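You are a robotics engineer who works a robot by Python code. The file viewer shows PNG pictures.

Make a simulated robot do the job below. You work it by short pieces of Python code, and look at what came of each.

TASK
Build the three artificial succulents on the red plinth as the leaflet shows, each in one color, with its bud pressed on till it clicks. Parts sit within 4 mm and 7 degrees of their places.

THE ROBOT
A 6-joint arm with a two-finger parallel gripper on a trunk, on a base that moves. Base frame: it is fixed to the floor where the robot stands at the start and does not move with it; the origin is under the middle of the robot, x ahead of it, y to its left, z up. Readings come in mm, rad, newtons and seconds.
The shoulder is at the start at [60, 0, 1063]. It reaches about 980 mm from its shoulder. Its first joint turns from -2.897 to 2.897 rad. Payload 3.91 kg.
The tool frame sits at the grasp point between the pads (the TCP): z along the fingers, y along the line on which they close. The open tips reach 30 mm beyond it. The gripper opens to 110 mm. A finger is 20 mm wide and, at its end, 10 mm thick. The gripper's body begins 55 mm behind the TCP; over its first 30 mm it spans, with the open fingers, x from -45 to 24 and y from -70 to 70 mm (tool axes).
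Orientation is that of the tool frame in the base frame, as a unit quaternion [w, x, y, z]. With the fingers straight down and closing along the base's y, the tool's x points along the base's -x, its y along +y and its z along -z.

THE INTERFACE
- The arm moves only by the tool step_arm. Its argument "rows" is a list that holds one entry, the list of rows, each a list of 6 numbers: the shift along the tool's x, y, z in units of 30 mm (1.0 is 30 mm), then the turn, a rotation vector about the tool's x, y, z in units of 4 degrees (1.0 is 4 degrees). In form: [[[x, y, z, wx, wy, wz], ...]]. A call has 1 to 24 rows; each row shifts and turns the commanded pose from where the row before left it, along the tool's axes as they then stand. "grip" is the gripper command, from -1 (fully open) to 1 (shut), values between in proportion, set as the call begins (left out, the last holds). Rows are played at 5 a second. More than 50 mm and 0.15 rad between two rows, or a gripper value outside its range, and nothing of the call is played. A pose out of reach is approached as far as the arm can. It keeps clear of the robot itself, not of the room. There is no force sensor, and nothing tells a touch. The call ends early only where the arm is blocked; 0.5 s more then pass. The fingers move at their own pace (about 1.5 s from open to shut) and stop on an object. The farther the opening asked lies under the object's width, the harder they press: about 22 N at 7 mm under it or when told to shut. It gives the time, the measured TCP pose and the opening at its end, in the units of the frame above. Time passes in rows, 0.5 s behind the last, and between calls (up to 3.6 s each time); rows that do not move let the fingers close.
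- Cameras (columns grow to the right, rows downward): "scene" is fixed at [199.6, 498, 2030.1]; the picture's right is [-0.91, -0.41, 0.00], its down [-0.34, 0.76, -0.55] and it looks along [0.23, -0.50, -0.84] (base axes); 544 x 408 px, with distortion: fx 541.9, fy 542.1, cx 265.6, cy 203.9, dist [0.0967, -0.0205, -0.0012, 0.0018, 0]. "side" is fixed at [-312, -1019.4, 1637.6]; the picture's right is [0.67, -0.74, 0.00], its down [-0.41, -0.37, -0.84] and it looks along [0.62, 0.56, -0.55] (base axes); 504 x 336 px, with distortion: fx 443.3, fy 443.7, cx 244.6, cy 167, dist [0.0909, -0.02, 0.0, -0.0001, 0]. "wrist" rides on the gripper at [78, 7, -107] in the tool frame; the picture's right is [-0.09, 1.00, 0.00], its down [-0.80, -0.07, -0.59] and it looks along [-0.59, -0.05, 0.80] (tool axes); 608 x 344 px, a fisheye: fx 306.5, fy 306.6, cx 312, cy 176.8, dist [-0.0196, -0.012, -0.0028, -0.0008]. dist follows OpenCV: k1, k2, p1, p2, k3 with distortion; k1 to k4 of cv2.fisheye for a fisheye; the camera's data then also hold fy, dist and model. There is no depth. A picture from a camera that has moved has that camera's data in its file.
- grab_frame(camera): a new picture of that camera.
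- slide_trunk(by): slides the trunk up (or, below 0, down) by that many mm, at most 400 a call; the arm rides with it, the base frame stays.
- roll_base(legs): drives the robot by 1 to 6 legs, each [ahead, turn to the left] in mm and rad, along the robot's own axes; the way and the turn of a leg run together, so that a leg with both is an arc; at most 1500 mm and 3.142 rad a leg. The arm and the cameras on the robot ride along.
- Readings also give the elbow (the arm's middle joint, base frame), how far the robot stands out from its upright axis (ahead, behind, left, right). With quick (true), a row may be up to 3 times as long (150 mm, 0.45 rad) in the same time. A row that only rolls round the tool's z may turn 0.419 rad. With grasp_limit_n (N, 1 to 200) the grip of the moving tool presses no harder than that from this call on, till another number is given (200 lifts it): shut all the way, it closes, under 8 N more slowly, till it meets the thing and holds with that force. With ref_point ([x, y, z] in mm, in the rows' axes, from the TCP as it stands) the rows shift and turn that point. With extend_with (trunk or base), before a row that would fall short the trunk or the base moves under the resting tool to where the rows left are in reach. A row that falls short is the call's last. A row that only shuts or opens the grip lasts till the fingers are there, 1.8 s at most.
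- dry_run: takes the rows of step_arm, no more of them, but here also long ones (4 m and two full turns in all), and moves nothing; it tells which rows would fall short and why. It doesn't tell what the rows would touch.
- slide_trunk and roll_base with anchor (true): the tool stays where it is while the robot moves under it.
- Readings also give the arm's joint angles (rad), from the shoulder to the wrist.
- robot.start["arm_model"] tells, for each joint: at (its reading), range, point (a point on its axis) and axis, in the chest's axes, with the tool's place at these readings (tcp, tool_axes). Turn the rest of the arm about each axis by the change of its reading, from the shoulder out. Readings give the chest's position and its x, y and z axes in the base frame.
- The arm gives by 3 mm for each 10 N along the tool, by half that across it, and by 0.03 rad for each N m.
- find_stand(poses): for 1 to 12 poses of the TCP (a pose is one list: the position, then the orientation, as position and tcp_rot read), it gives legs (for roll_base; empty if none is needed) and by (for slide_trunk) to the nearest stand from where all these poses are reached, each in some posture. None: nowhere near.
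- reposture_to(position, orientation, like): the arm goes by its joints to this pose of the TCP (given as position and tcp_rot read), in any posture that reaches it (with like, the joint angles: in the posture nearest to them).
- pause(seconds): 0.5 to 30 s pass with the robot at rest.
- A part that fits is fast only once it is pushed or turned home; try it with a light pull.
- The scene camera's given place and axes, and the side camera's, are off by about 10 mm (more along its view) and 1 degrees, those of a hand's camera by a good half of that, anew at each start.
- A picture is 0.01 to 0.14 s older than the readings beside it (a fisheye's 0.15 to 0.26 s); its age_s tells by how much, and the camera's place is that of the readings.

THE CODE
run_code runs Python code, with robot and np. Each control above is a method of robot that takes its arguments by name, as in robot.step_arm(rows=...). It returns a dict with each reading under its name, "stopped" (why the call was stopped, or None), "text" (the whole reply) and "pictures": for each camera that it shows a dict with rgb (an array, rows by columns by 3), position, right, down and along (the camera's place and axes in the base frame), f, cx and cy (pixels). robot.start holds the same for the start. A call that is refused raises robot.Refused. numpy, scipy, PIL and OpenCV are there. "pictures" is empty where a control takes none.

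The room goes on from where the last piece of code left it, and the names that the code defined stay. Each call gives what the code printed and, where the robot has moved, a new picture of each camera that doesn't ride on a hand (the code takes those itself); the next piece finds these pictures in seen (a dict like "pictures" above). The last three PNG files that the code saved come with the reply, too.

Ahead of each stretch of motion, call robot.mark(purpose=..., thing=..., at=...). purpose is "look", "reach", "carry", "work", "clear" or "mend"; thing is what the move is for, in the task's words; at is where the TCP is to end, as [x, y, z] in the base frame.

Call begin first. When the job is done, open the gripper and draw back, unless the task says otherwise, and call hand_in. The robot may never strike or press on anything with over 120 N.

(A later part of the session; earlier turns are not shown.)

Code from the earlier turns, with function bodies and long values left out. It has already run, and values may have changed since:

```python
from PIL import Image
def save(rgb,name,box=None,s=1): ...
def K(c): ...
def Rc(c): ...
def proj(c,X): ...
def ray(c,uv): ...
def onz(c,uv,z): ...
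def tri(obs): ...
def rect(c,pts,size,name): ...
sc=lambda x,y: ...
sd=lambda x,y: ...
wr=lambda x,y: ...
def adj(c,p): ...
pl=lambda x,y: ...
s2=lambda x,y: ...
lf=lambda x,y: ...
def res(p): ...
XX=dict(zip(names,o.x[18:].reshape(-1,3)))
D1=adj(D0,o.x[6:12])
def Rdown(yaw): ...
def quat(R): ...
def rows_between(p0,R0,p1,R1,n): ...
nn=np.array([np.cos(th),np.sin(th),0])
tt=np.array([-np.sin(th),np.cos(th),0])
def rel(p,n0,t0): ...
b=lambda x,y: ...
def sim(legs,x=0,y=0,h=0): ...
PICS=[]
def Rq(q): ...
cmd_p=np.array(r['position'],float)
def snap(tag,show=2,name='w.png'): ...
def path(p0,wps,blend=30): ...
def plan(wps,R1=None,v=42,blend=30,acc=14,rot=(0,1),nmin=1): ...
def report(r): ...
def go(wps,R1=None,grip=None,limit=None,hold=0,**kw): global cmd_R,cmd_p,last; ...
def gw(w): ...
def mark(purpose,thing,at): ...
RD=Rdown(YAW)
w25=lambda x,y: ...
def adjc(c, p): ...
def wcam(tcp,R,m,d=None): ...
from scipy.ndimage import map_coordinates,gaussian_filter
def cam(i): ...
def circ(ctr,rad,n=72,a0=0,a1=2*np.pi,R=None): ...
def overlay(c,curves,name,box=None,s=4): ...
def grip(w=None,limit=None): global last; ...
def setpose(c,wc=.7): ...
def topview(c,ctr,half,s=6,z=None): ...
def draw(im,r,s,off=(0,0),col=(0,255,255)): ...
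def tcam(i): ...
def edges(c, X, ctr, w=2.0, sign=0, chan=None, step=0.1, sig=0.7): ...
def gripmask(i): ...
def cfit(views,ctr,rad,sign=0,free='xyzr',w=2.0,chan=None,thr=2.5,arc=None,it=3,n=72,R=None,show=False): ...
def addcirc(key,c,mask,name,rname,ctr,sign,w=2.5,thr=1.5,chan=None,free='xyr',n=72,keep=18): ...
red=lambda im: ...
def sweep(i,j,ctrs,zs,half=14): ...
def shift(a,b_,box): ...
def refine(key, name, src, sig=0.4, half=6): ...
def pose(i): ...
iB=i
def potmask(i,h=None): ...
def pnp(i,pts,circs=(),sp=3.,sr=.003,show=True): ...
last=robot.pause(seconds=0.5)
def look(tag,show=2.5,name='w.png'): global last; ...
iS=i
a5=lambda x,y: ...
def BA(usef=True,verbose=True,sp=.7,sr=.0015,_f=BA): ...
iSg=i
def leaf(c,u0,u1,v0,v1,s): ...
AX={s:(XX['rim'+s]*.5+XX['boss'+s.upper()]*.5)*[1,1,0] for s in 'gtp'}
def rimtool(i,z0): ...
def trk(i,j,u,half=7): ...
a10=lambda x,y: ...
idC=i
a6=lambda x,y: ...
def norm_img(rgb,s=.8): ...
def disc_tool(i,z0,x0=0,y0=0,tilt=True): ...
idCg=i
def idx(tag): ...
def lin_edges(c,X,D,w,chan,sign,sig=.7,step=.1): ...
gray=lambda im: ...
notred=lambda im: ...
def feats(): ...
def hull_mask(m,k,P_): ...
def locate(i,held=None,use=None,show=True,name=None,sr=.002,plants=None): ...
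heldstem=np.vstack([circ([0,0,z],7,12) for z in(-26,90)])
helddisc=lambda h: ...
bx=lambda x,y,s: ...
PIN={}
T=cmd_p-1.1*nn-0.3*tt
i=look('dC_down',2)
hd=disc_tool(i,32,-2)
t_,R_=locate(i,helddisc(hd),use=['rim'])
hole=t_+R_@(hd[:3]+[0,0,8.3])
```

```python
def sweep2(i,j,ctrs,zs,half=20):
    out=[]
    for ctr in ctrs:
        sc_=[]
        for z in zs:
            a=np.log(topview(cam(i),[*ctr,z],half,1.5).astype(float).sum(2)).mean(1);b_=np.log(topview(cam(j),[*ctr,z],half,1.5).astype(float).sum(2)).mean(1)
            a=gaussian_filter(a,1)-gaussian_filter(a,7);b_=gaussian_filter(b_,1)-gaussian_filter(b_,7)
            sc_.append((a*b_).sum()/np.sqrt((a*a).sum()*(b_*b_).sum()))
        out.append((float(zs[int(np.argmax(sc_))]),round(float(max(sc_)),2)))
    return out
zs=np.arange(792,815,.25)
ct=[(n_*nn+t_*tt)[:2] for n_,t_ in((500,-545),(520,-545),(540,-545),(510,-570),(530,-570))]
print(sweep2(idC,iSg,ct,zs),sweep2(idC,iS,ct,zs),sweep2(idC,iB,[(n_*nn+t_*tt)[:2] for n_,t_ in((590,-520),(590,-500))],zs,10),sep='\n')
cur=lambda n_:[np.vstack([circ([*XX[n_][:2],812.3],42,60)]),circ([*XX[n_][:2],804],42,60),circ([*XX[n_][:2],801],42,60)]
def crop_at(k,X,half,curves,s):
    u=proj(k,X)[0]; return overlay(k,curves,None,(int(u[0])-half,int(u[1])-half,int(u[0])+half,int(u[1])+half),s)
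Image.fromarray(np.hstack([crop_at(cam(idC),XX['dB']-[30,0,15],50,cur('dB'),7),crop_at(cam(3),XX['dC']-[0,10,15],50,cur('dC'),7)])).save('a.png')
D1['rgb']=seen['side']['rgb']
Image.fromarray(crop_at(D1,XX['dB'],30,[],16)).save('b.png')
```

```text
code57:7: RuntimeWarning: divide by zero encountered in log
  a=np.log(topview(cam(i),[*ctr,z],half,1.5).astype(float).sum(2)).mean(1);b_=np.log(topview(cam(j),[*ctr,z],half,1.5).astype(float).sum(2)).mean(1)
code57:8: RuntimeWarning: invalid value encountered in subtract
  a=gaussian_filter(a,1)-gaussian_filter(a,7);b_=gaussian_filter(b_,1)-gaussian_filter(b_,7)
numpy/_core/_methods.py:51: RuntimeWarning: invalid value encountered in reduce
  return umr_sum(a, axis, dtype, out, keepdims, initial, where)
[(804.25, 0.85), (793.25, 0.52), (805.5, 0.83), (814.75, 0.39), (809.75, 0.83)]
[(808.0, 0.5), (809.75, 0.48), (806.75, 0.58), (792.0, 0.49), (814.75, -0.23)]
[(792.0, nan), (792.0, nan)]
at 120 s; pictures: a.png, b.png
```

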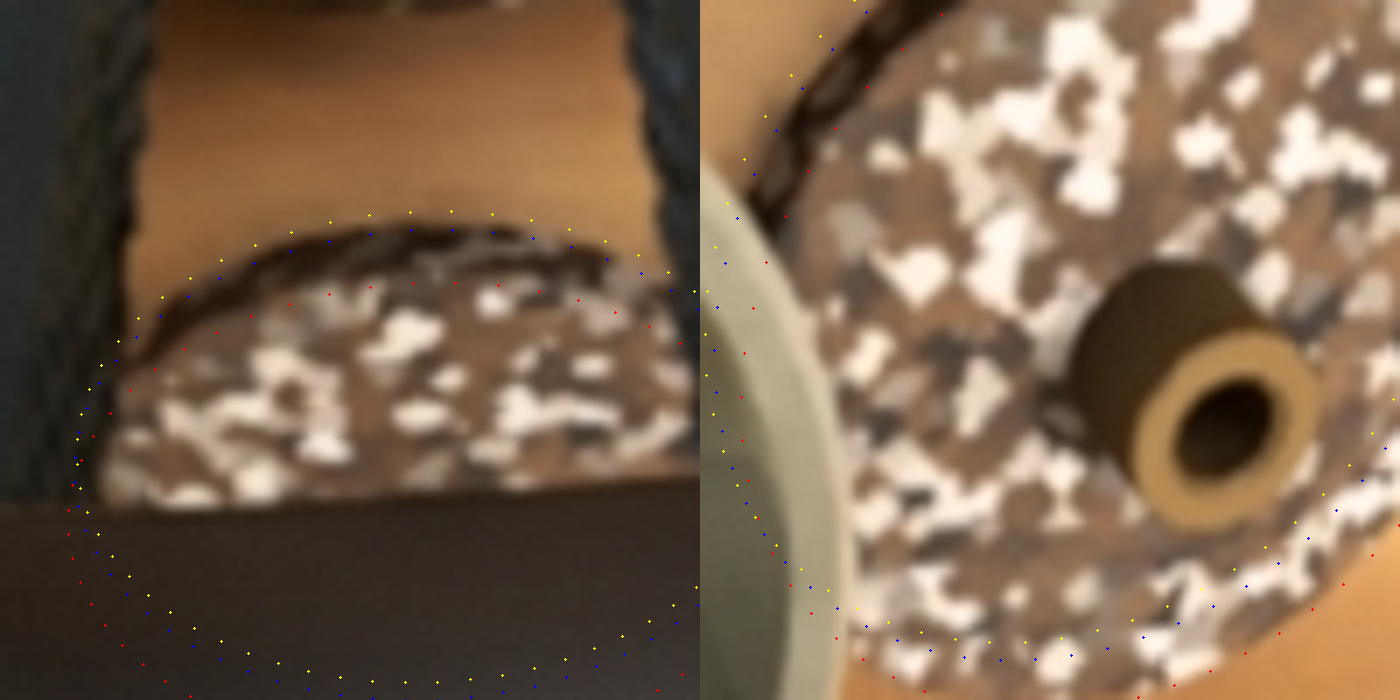

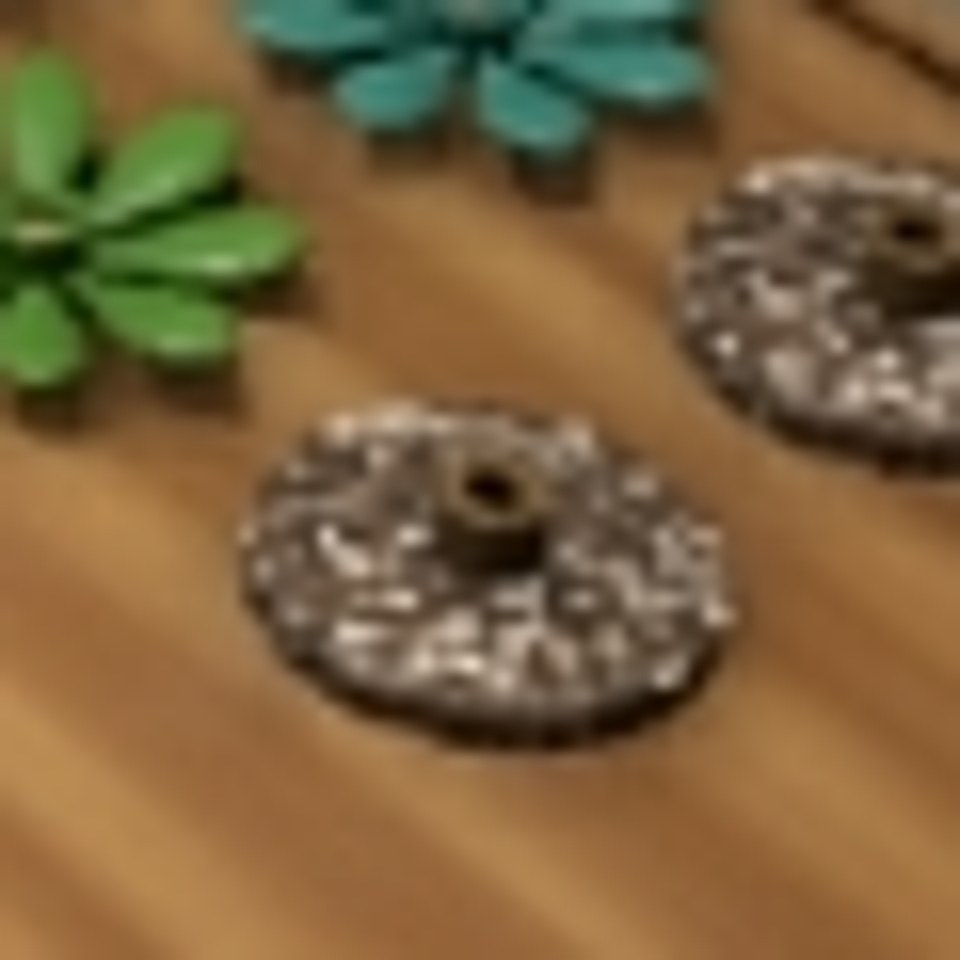

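```python
p=cmd_p.copy()
mark('clear','gravel disc',[p[0],p[1],975])
grip(32)
c=snap('dC_rel',0); setpose(c,.5); j=len(PICS)-1
h=disc_tool(j,30,-2); rt=cfit([(tcam(j),gripmask(j))],[-2,0,19],50,-1,'xyz',w=2,show=True,chan=lambda im:im[...,1]); print(rt.round(2)); t_,R_=locate(j,None,name='b.png'); print('face',(t_+R_@h[:3]).round(2))
Q=XX['dB'].copy()
mark('reach','gravel disc',[Q[0],Q[1],845])
go([[p[0],p[1],995],[Q[0],Q[1],985],[Q[0],Q[1],875]],RD,v=49,acc=18,blend=[30,100])
i=look('dB_hover',2.5); idB=i
h=disc_tool(i,61)
```

```text
t=120.6 pos=[543.0, 181.9, 897.6] err=[-0.5  0.8  0.6] rerr=[-0.0024 -0.0038 -0.0012] w=31.5 stop=None chestz=1061.9
disc in tool [-2.47 -0.07 31.91] rot deg [-0.44 -0.12 -0.87] res 0.42
n [42] med 0.08
[-1.66  0.03 21.16 50.  ]
dC_rel true [543.42 182.08 898.24] -cmd [-0.06  0.98  1.24] -read [0.42 0.18 0.64] rot [-0.003  -0.0125 -0.0021] {'rimg': (59, 0.02), 'rimt': (67, 0.01), 'rimp': (42, -0.27), 'plBplC': (74, -0.02), 'plCplD': (15, 0.13)}
face [546.23 181.45 866.36]
t=125.4 pos=[553.7, -563.5, 873.7] err=[ 0.3  1.4 -1.3] rerr=[-0.0002 -0.002  -0.0012] w=32.2 stop=None chestz=1061.9
disc in tool [-0.02 -0.58 61.21] rot deg [-0.12 -0.06 -0.09] res 0.2
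at 126 s; pictures: scene, side, b.png, w.png
```

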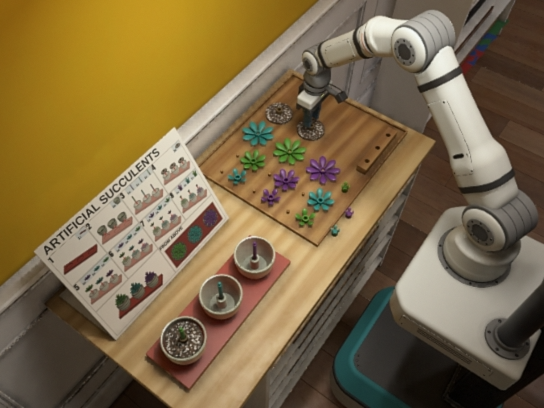

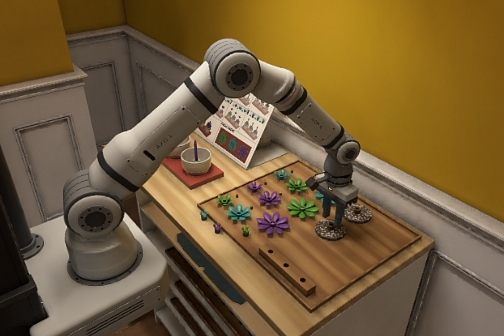

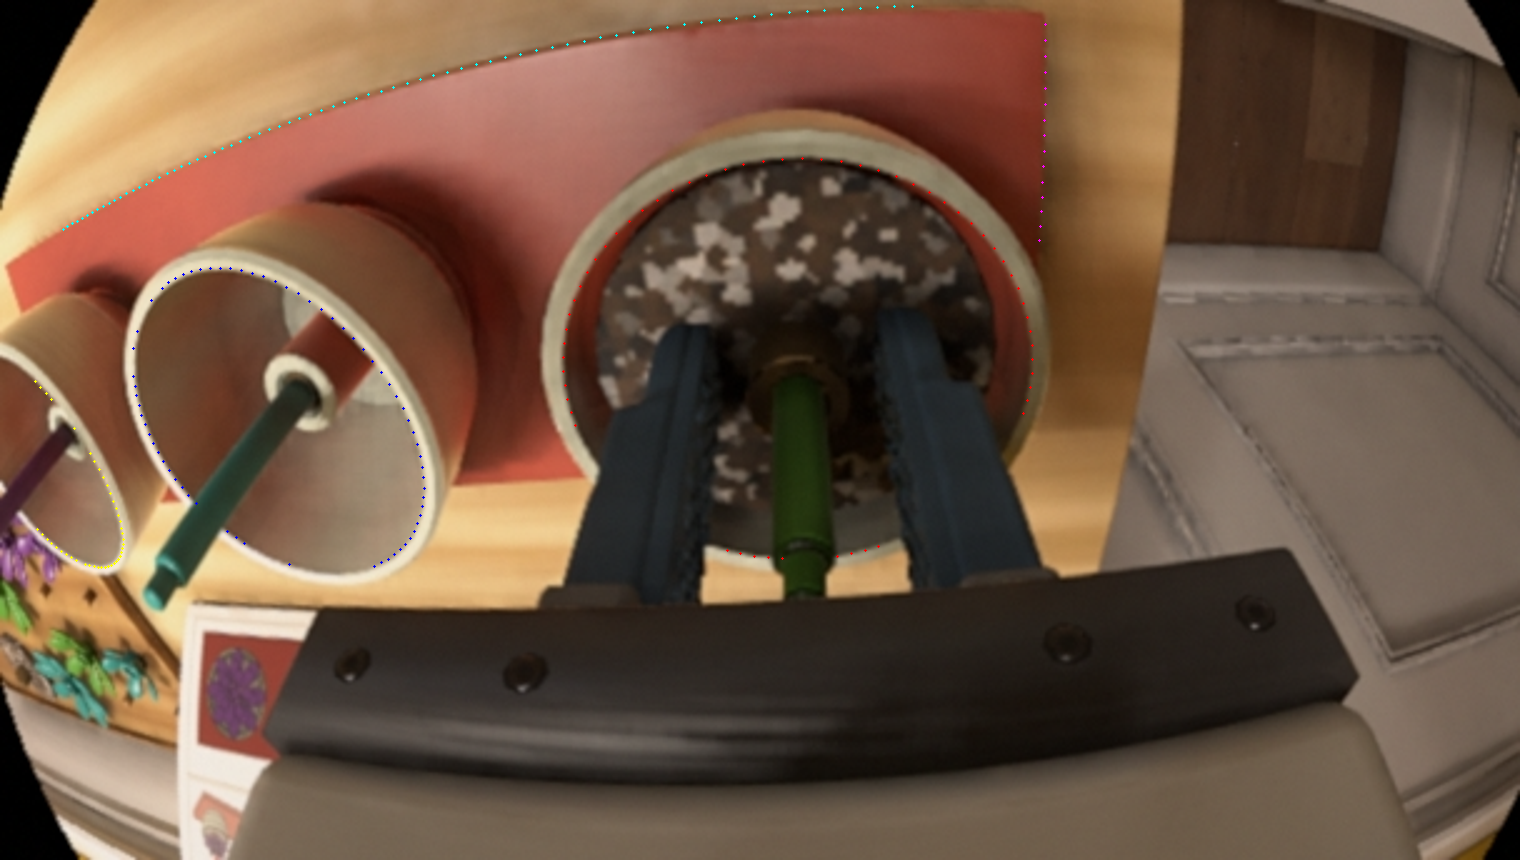

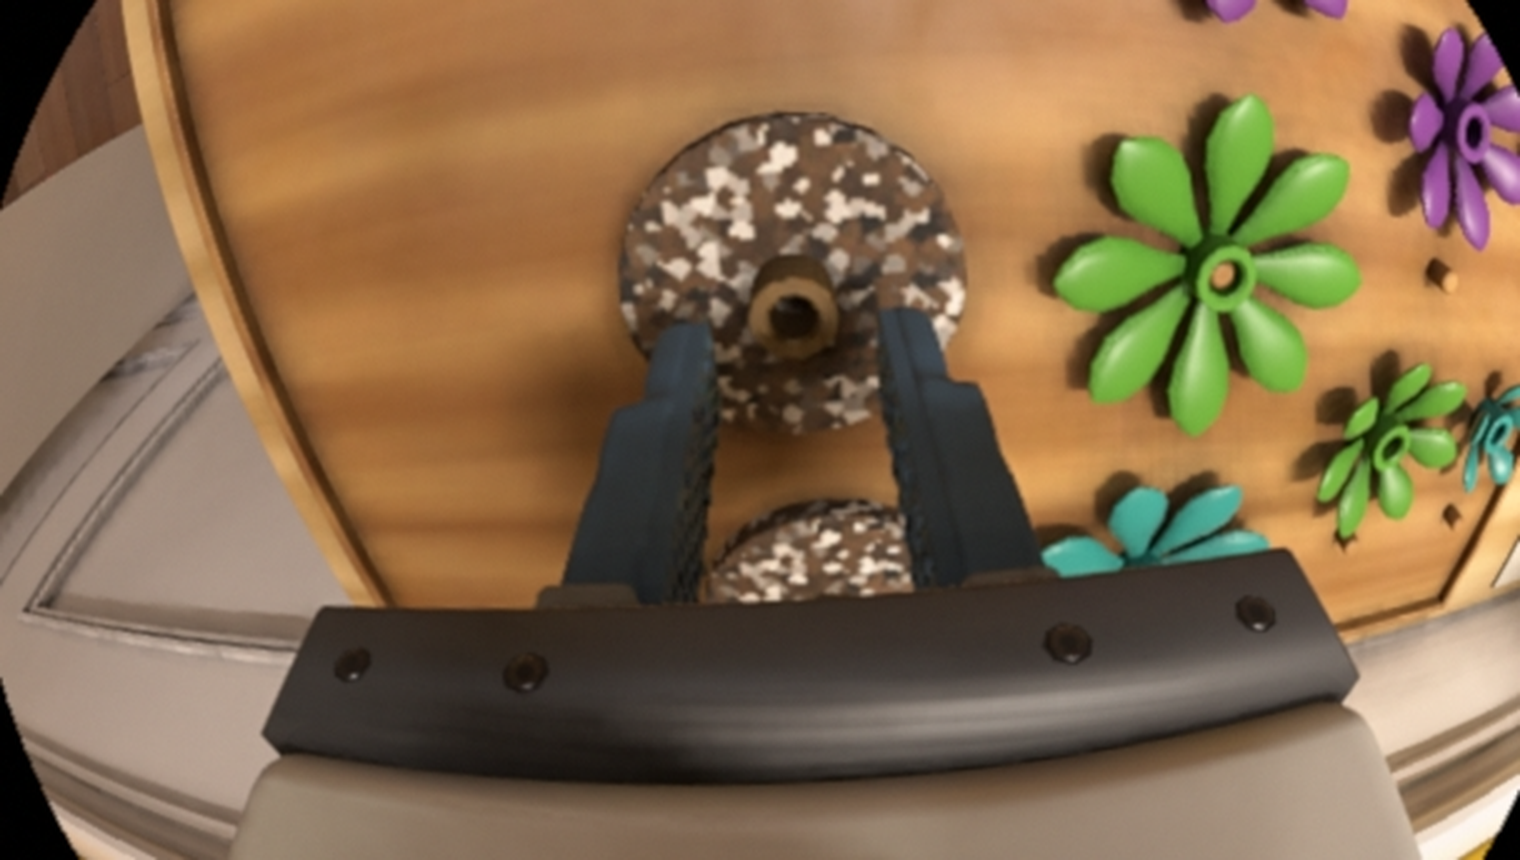

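```python
def toolshift(dx,dy): return -dx*nn+dy*tt
def pick_disc(h):
    T=cmd_p+toolshift(h[0],h[1])*.7; z=cmd_p[2]-(h[2]-32.5)
    go([[T[0],T[1],z+13],[T[0],T[1],z]],RD,v=12,acc=7,blend=8)
    grip(); assert 17<last['width']<20.5
    c=snap('d_grip',0); setpose(c,.5); return disc_tool(len(PICS)-1,32)
def carry_disc(s,hd):
    mark('carry','gravel disc',[AX[s][0],AX[s][1],898])
    p=cmd_p.copy(); T=PIN[s]-toolshift(hd[0],hd[1])-np.array([.5,.5,0])
    go([[p[0],p[1],1008],[T[0],T[1],1008],[T[0],T[1],980]],RD,v=49,acc=15,blend=[75,24])
    i=look('d_over_'+s,2.5); hd=disc_tool(i,32,hd[0])
    t_,R_=locate(i,helddisc(hd),use=['rim']); hole=t_+R_@(hd[:3]+[0,0,9.3]); e=(PIN[s]-hole)@np.array([nn,tt,[0,0,1]]).T; print('to pin',e.round(2)); return i,hd,e
hd=pick_disc(h); idBg=len(PICS)-1
i,hd,e=carry_disc('t',hd)
```

```text
t=127.0 pos=[551.7, -564.3, 846.6] err=[-1.6  1.   0.3] rerr=[-0.0024 -0.0038 -0.0012] w=32.2 stop=None chestz=1061.9
t=127.7 pos=[552.0, -564.3, 846.3] err=[-1.3  1.   0. ] rerr=[-0.0002 -0.002  -0.0012] w=19.3 stop=None chestz=1061.9
disc in tool [ 0.28 -0.19 32.81] rot deg [-0.08 -0.11 -0.07] res 0.16
t=132.0 pos=[522.3, 55.5, 978.0] err=[ 0.8  2.3 -2. ] rerr=[-0.0002 -0.002  -0.0012] w=19.3 stop=None chestz=1061.9
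disc in tool [ 0.28 -0.13 33.01] rot deg [-0.17  0.87 -0.15] res 0.32
d_over_t true [522.81  55.45 979.73] -cmd [ 1.29  2.28 -0.27] -read [0.61 0.25 1.33] rot [-0.0013 -0.0024  0.0002] {'rimg': (89, -0.03), 'rimt': (20, -0.87), 'rimp': (87, -0.09)}
to pin [-0.56 -1.92 -6.68]
at 132 s; pictures: scene, side, w.png
```

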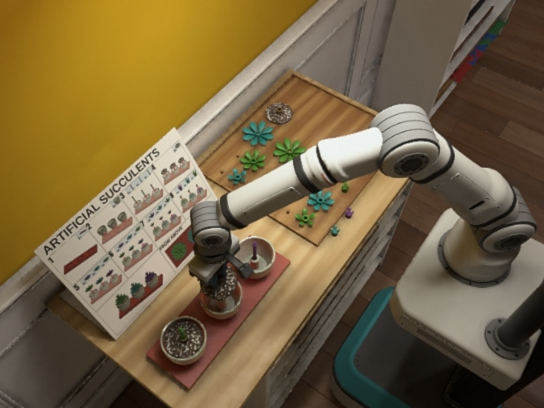

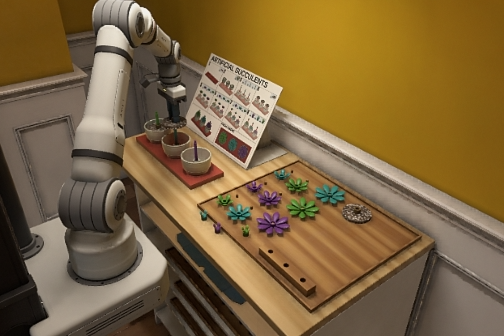

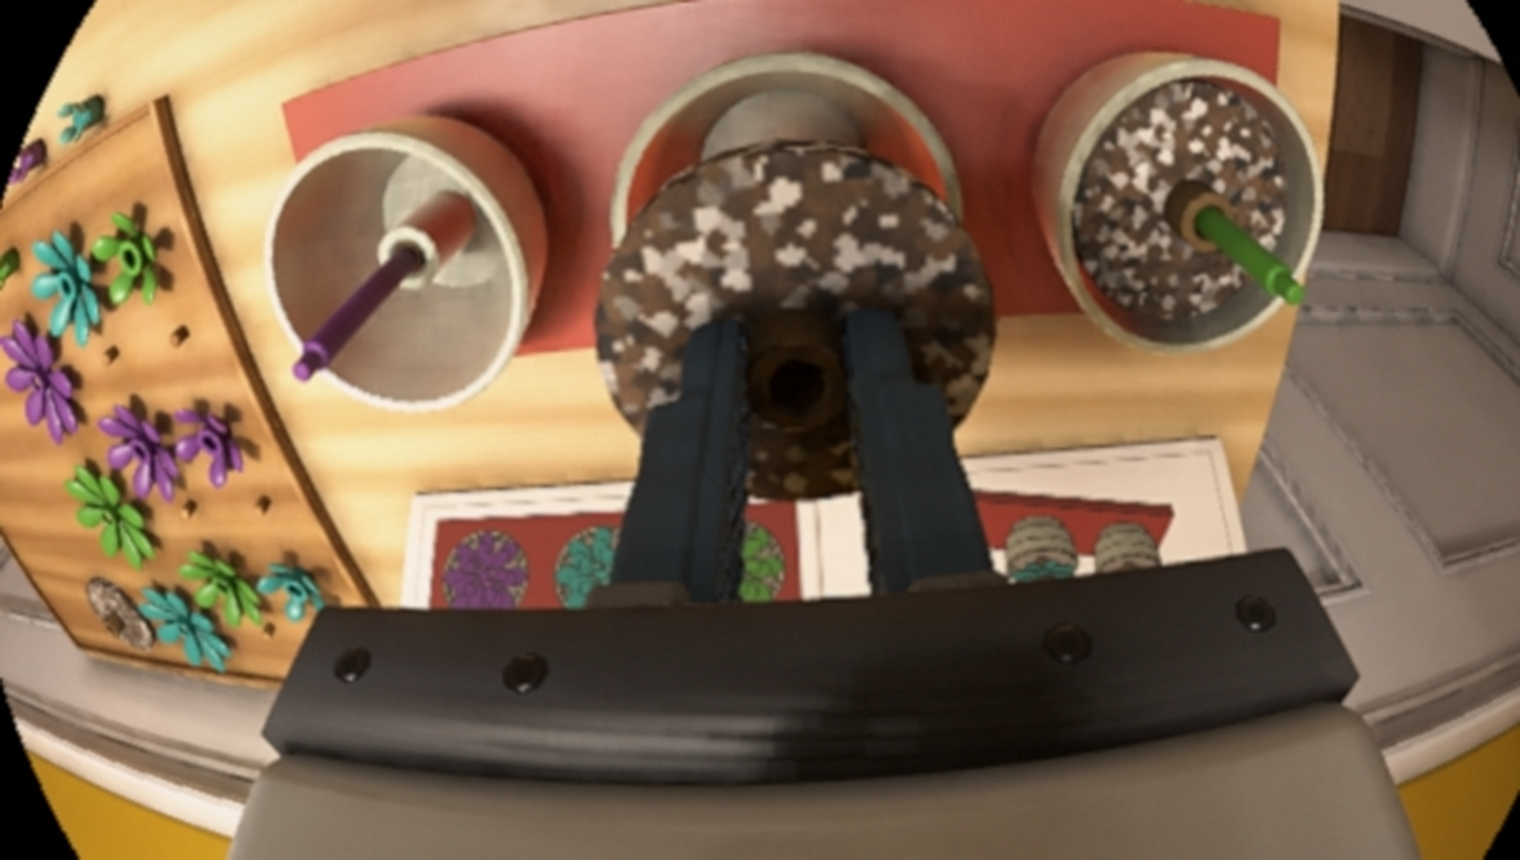

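```python
def thread_disc(s,hd,e,gain=.6):
    T=cmd_p+(e[0]*nn+e[1]*tt)*gain; z=cmd_p[2]+e[2]-7.5
    go([[T[0],T[1],cmd_p[2]-3],[T[0],T[1],z]],RD,v=5,acc=4,blend=2)
    i=look('d_on_'+s,0); hd2=disc_tool(i,32,hd[0])
    t_,R_=locate(i,helddisc(hd2),use=['rim']); hole=t_+R_@(hd2[:3]+[0,0,9.3]); e=(PIN[s]-hole)@np.array([nn,tt,[0,0,1]]).T; print('to pin',e.round(2))
    assert e[2]>4.5 and np.hypot(*e[:2])<2.4 and np.abs(np.degrees((hd2-hd)[3:5]/50)).max()<2
    T=cmd_p+(e[0]*nn+e[1]*tt)*.6; z=cmd_p[2]-(t_[2]-hd2[2]-866.0)
    go([[T[0],T[1],cmd_p[2]-3],[T[0],T[1],z]],RD,v=12,acc=4,blend=2)
    i=look('d_down_'+s,2); hd3=disc_tool(i,32,hd[0])
    t_,R_=locate(i,helddisc(hd3),use=['rim']); print('face',(t_+R_@hd3[:3]).round(2))
thread_disc('t',hd,e)
```

```text
t=133.7 pos=[520.6, 53.5, 963.7] err=[-0.4  1.4 -2.1] rerr=[-0.0002 -0.002  -0.0012] w=19.3 stop=None chestz=1061.9
disc in tool [ 0.31 -0.12 33.01] rot deg [-0.24  1.16 -0.17] res 0.32
d_on_t true [521.23  53.84 965.01] -cmd [ 0.26  1.74 -0.81] -read [0.63 0.44 1.11] rot [-0.0013 -0.0022  0.    ] {'rimg': (87, -0.04), 'rimt': (19, -1.09), 'rimp': (87, -0.03)}
to pin [ 0.74 -0.05  8.04]
t=135.9 pos=[520.7, 53.6, 899.5] err=[-0.7  1.6 -0.3] rerr=[-0.0024 -0.0038 -0.0012] w=19.3 stop=None chestz=1061.9
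disc in tool [ 0.25 -0.07 32.83] rot deg [-0.57  0.28 -0.33] res 0.36
d_down_t true [521.35  52.75 900.03] -cmd [-0.06  0.75  0.21] -read [ 0.65 -0.85  0.53] rot [-0.0007 -0.0019  0.    ] {'rimg': (86, 0.0), 'rimt': (40, -0.59), 'rimp': (88, 0.0)}
face [521.15  52.71 867.2 ]
at 136 s; pictures: scene, side, w.png
```

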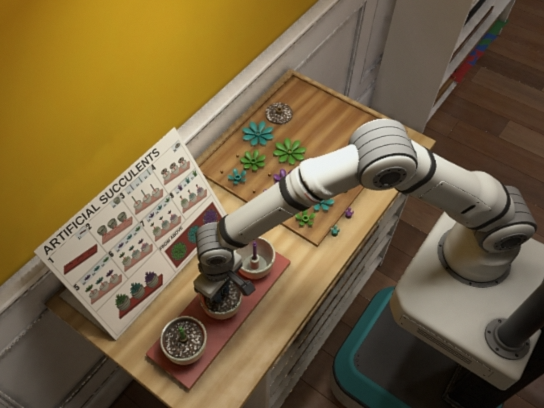

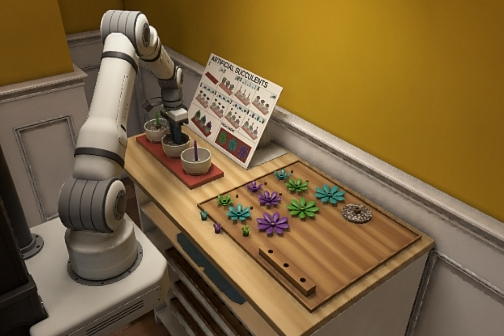

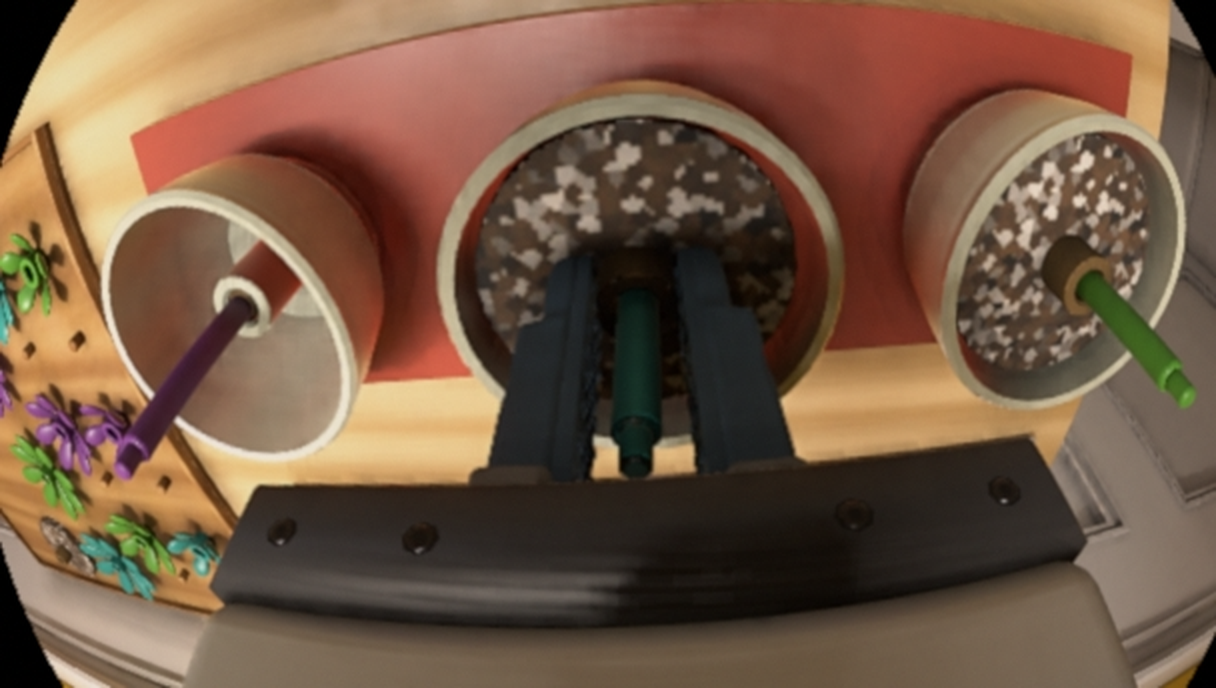

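```python
p=cmd_p.copy()
mark('clear','gravel disc',[p[0],p[1],975])
grip(32)
Q=XX['dA'].copy()
mark('reach','gravel disc',[Q[0],Q[1],845])
go([[p[0],p[1],995],[Q[0],Q[1],985],[Q[0],Q[1],875]],RD,v=49,acc=16,blend=[30,100])
i=look('dA_hover',2.5,'w0.png'); idA=i
h=disc_tool(i,61); assert np.hypot(h[0],h[1])<4 and abs(h[2]-61)<4
hd=pick_disc(h); idAg=len(PICS)-1
i,hd,e=carry_disc('p',hd)
```

```text
t=137.2 pos=[520.3, 51.5, 898.5] err=[-1.1 -0.5 -1.3] rerr=[-0.0002 -0.002  -0.0012] w=32.1 stop=None chestz=1061.9
t=141.5 pos=[665.2, -582.0, 874.0] err=[-0.7 -0.6 -1. ] rerr=[-0.0002 -0.002  -0.0012] w=32.1 stop=None chestz=1061.9
disc in tool [-0.51  1.09 60.54] rot deg [-0.1  -0.06 -0.11] res 0.18
t=143.3 pos=[666.0, -580.1, 845.5] err=[-0.4  0.7 -1.5] rerr=[-0.0024 -0.0038 -0.0012] w=32.1 stop=None chestz=1061.9
t=144.1 pos=[666.4, -580.3, 845.4] err=[-0.   0.5 -1.6] rerr=[-0.0024 -0.0038 -0.0012] w=19.0 stop=None chestz=1061.9
disc in tool [ 0.27 -0.16 32.12] rot deg [-0.   -0.15 -0.26] res 0.16
t=148.0 pos=[497.9, -74.7, 977.5] err=[ 0.1  0.1 -2.5] rerr=[-0.0002 -0.002  -0.0012] w=19.0 stop=None chestz=1061.9
disc in tool [ 0.26 -0.13 32.19] rot deg [-0.27  0.41 -0.38] res 0.29
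d_over_p true [497.94 -74.51 977.36] -cmd [ 0.13  0.34 -2.64] -read [-0.06 -0.11 -0.34] rot [ 0.0047 -0.0019 -0.0001] {'rimg': (58, -0.11), 'rimt': (88, -0.0), 'rimp': (38, 0.74)}
to pin [ 0.28 -0.01 -4.58]
at 149 s; pictures: scene, side, w0.png, w.png
```

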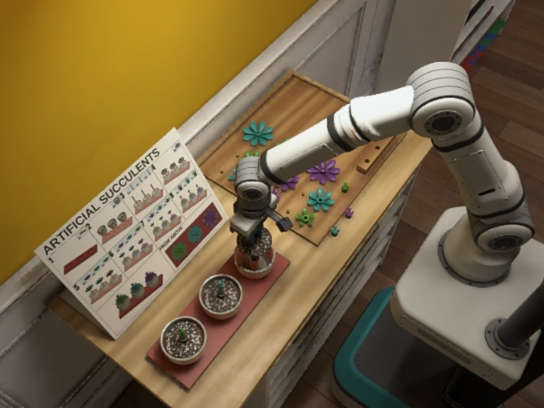

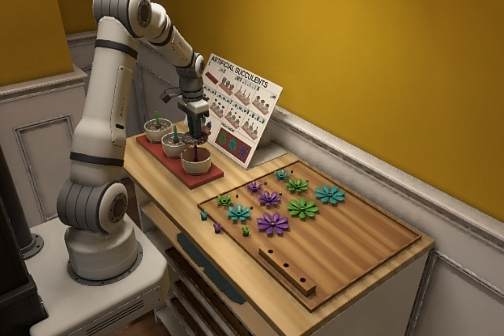

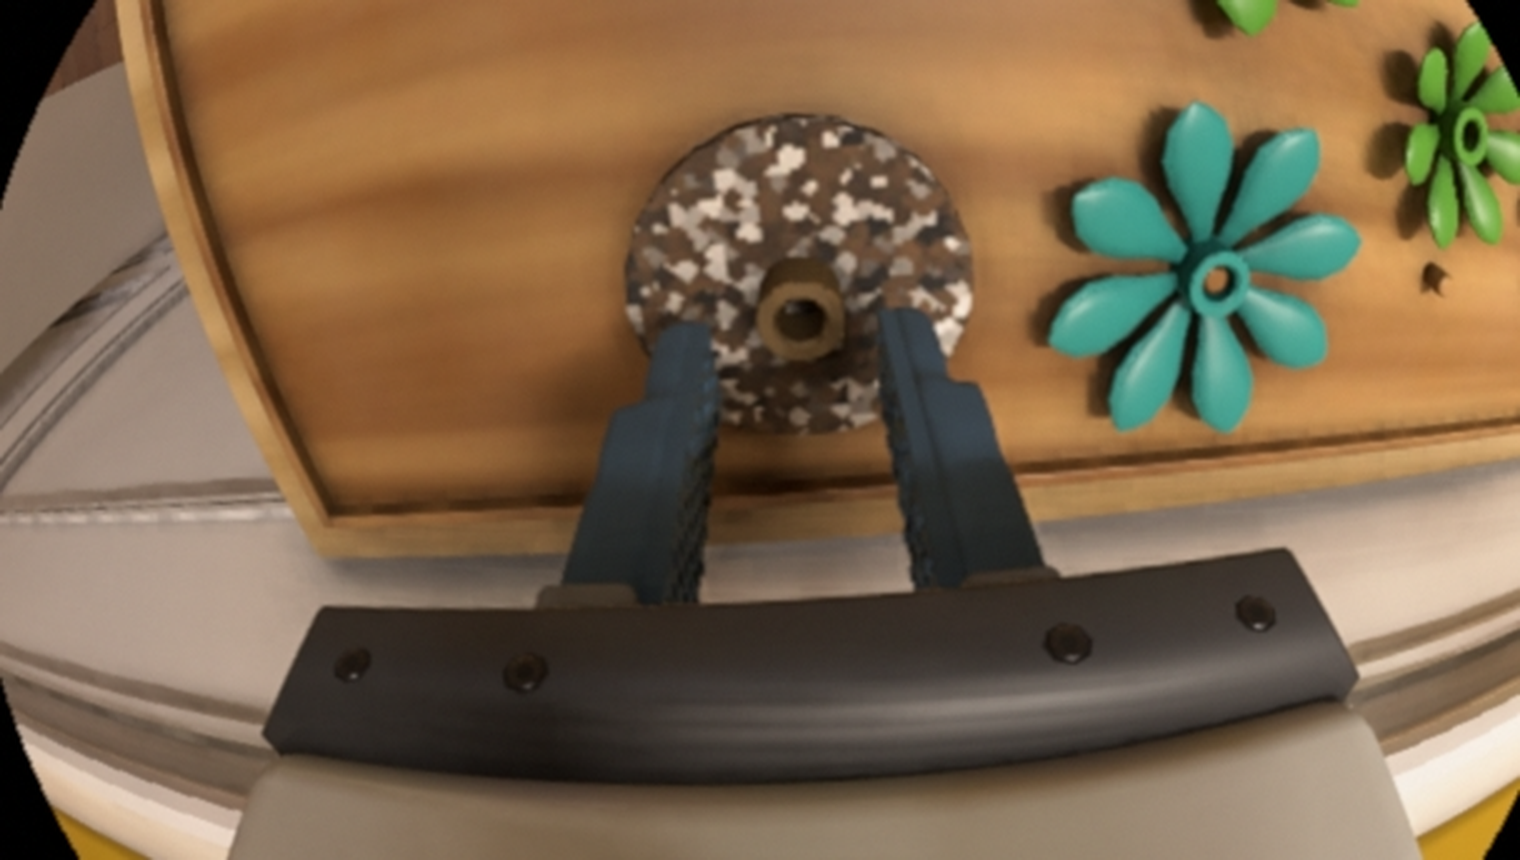

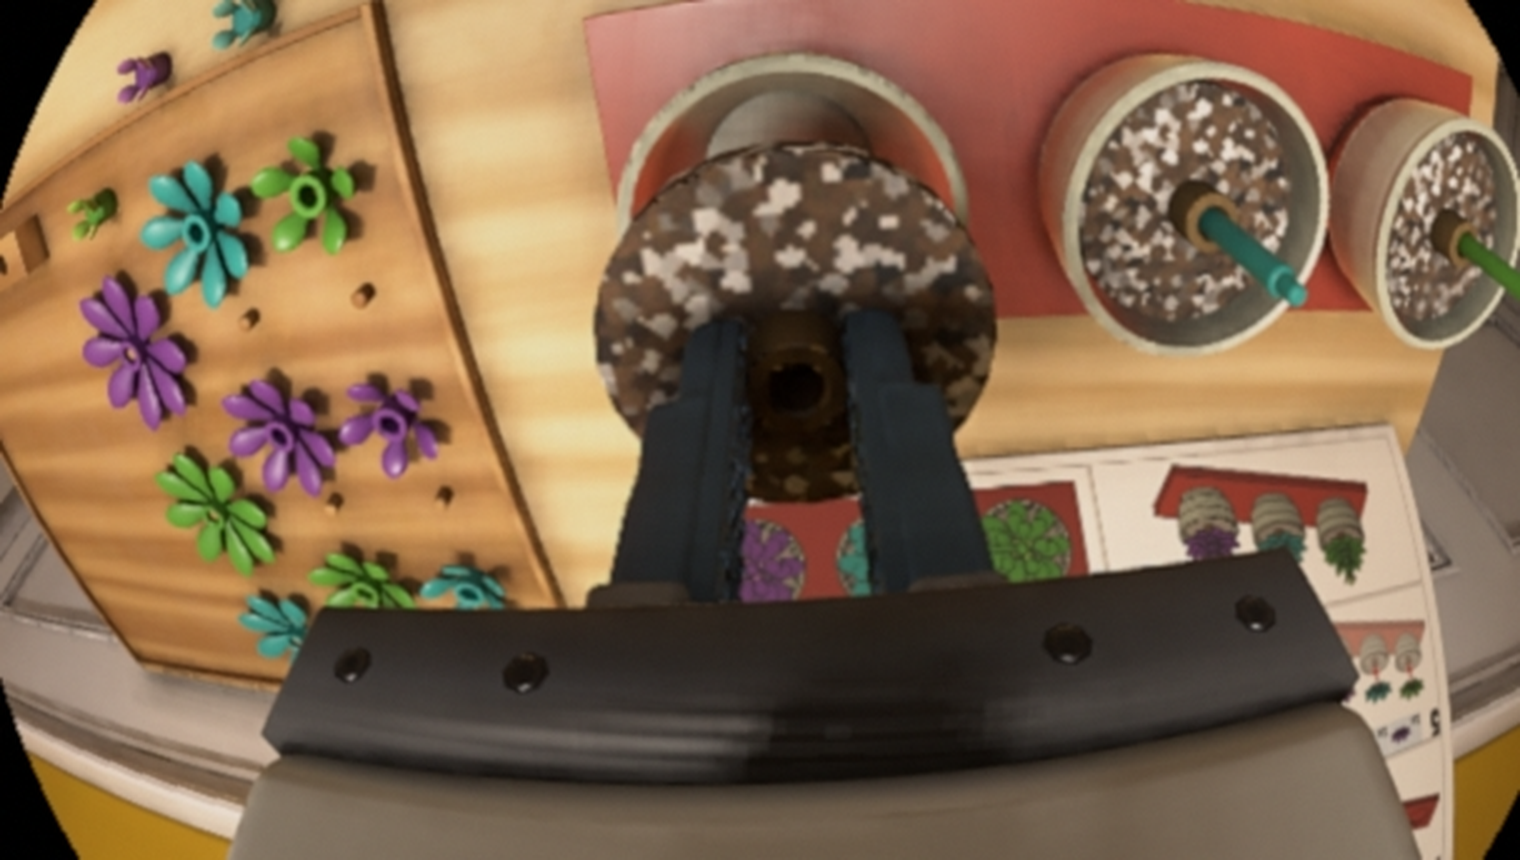

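```python
thread_disc('p',hd,e)
```

```text
t=149.8 pos=[495.7, -73.0, 966.8] err=[-2.3  1.9 -1.1] rerr=[-0.0024 -0.0038 -0.0012] w=19.0 stop=None chestz=1061.9
disc in tool [ 0.3  -0.11 32.32] rot deg [-0.33  1.06 -0.42] res 0.34
d_on_p true [497.15 -73.66 966.15] -cmd [-0.82  1.23 -1.77] -read [ 1.35 -0.76 -0.45] rot [ 0.0051 -0.0018  0.    ] {'rimg': (53, -0.12), 'rimt': (86, -0.0), 'rimp': (35, 0.77)}
to pin [ 1.27 -0.74  6.76]
t=152.3 pos=[497.5, -76.4, 897.9] err=[-1.1 -0.9 -2.2] rerr=[-0.0002 -0.002  -0.0012] w=19.0 stop=None chestz=1061.9
disc in tool [ 0.3  -0.1  31.99] rot deg [-0.45  0.11 -0.47] res 0.36
d_down_p true [497.77 -75.27 899.32] -cmd [-0.87  0.2  -0.77] -read [0.37 1.13 1.42] rot [-0.0004 -0.0023  0.0083] {'rimt': (87, -0.01), 'rimp': (42, 0.01)}
face [497.53 -75.32 867.33]
at 153 s; pictures: scene, side, w.png
```

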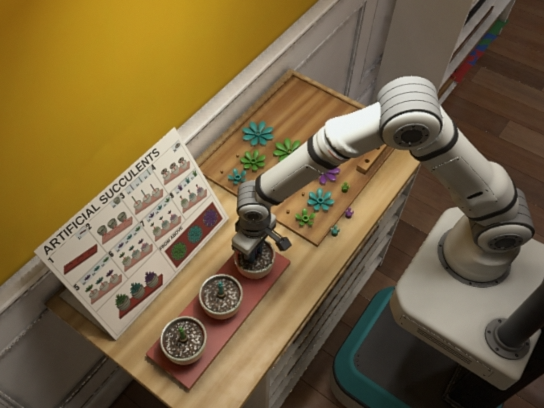

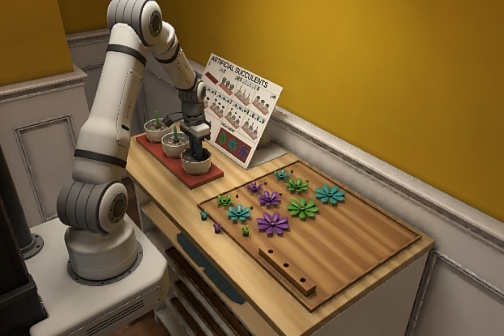

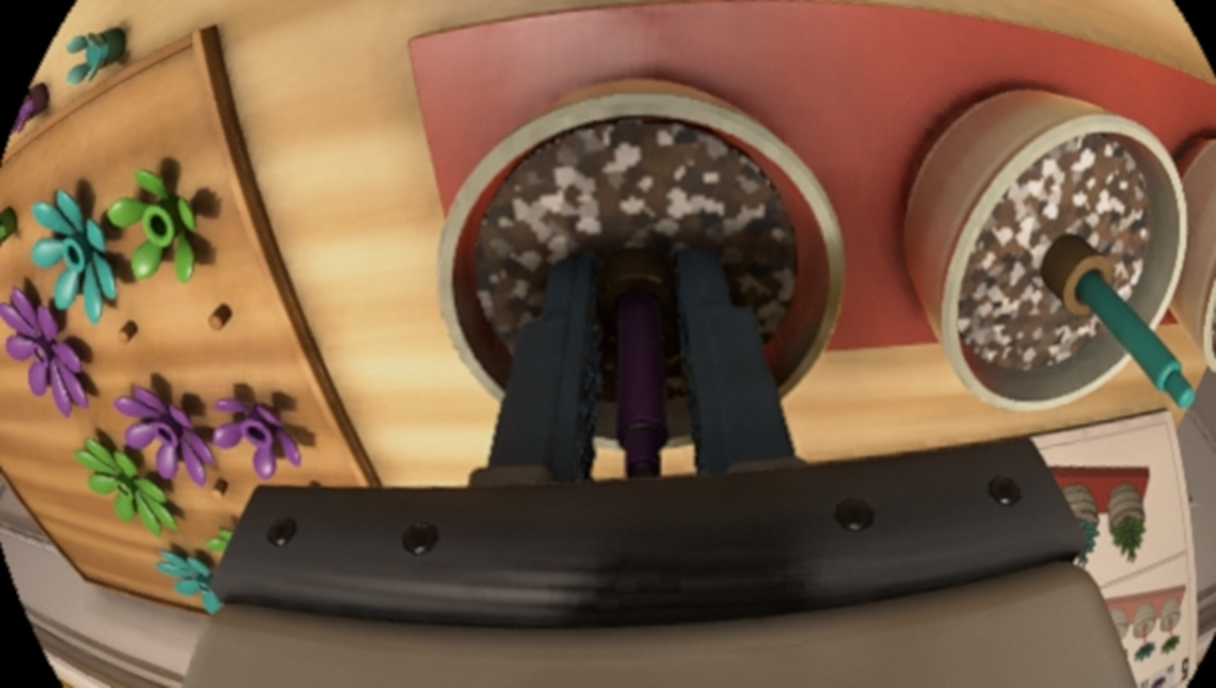

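```python
def cropimg(j,box,s): return np.array(Image.fromarray(PICS[j]['rgb'].astype(np.uint8)).crop(box).resize(((box[2]-box[0])*s,(box[3]-box[1])*s),Image.BICUBIC))
j=idx('d_down_p')
Image.fromarray(np.hstack([cropimg(idCg,(420,45,608,245),4),cropimg(idBg,(420,45,608,245),4)])).save('a.png')
Image.fromarray(cropimg(j,(0,0,170,250),6)).save('b.png')
Image.fromarray(cropimg(iSg,(490,25,608,185),8)).save('c.png')
print([(n,c['tag']) for n,c in enumerate(PICS)])
```

```text
[(0, 'after_base'), (1, 'over_tray'), (2, 'potC_hover'), (3, 'potC_pre'), (4, 'potC_grip'), (5, 'potC_mid'), (6, 'potC_over'), (7, 'same'), (8, 'potC_over2'), (9, 'potC_down'), (10, 'potB_hover'), (11, 'potB_grip'), (12, 'potB_over'), (13, 'potB_down'), (14, 'potA_hover'), (15, 'potA_grip'), (16, 'potA_over'), (17, 'potA_down'), (18, 'potA_down2'), (19, 'stg_hover'), (20, 'stg_grip'), (21, 'stg_high'), (22, 'stg_over'), (23, 'stg_over2'), (24, 'stg_in'), (25, 'stg_rel'), (26, 'stt_hover'), (27, 'stt_grip'), (28, 'stt_over'), (29, 'stt_in'), (30, 'stt_rel'), (31, 'stp_hover'), (32, 'stp_grip'), (33, 'stp_over'), (34, 'stp_in'), (35, 'stp_rel'), (36, 'dC_hover'), (37, 'dC_grip'), (38, 'dC_over'), (39, 'dC_on'), (40, 'dC_down'), (41, 'dC_rel'), (42, 'dB_hover'), (43, 'd_grip'), (44, 'd_over_t'), (45, 'd_on_t'), (46, 'd_down_t'), (47, 'dA_hover'), (48, 'd_grip'), (49, 'd_over_p'), (50, 'd_on_p'), (51, 'd_down_p')]
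at 153 s; pictures: a.png, b.png, c.png
```

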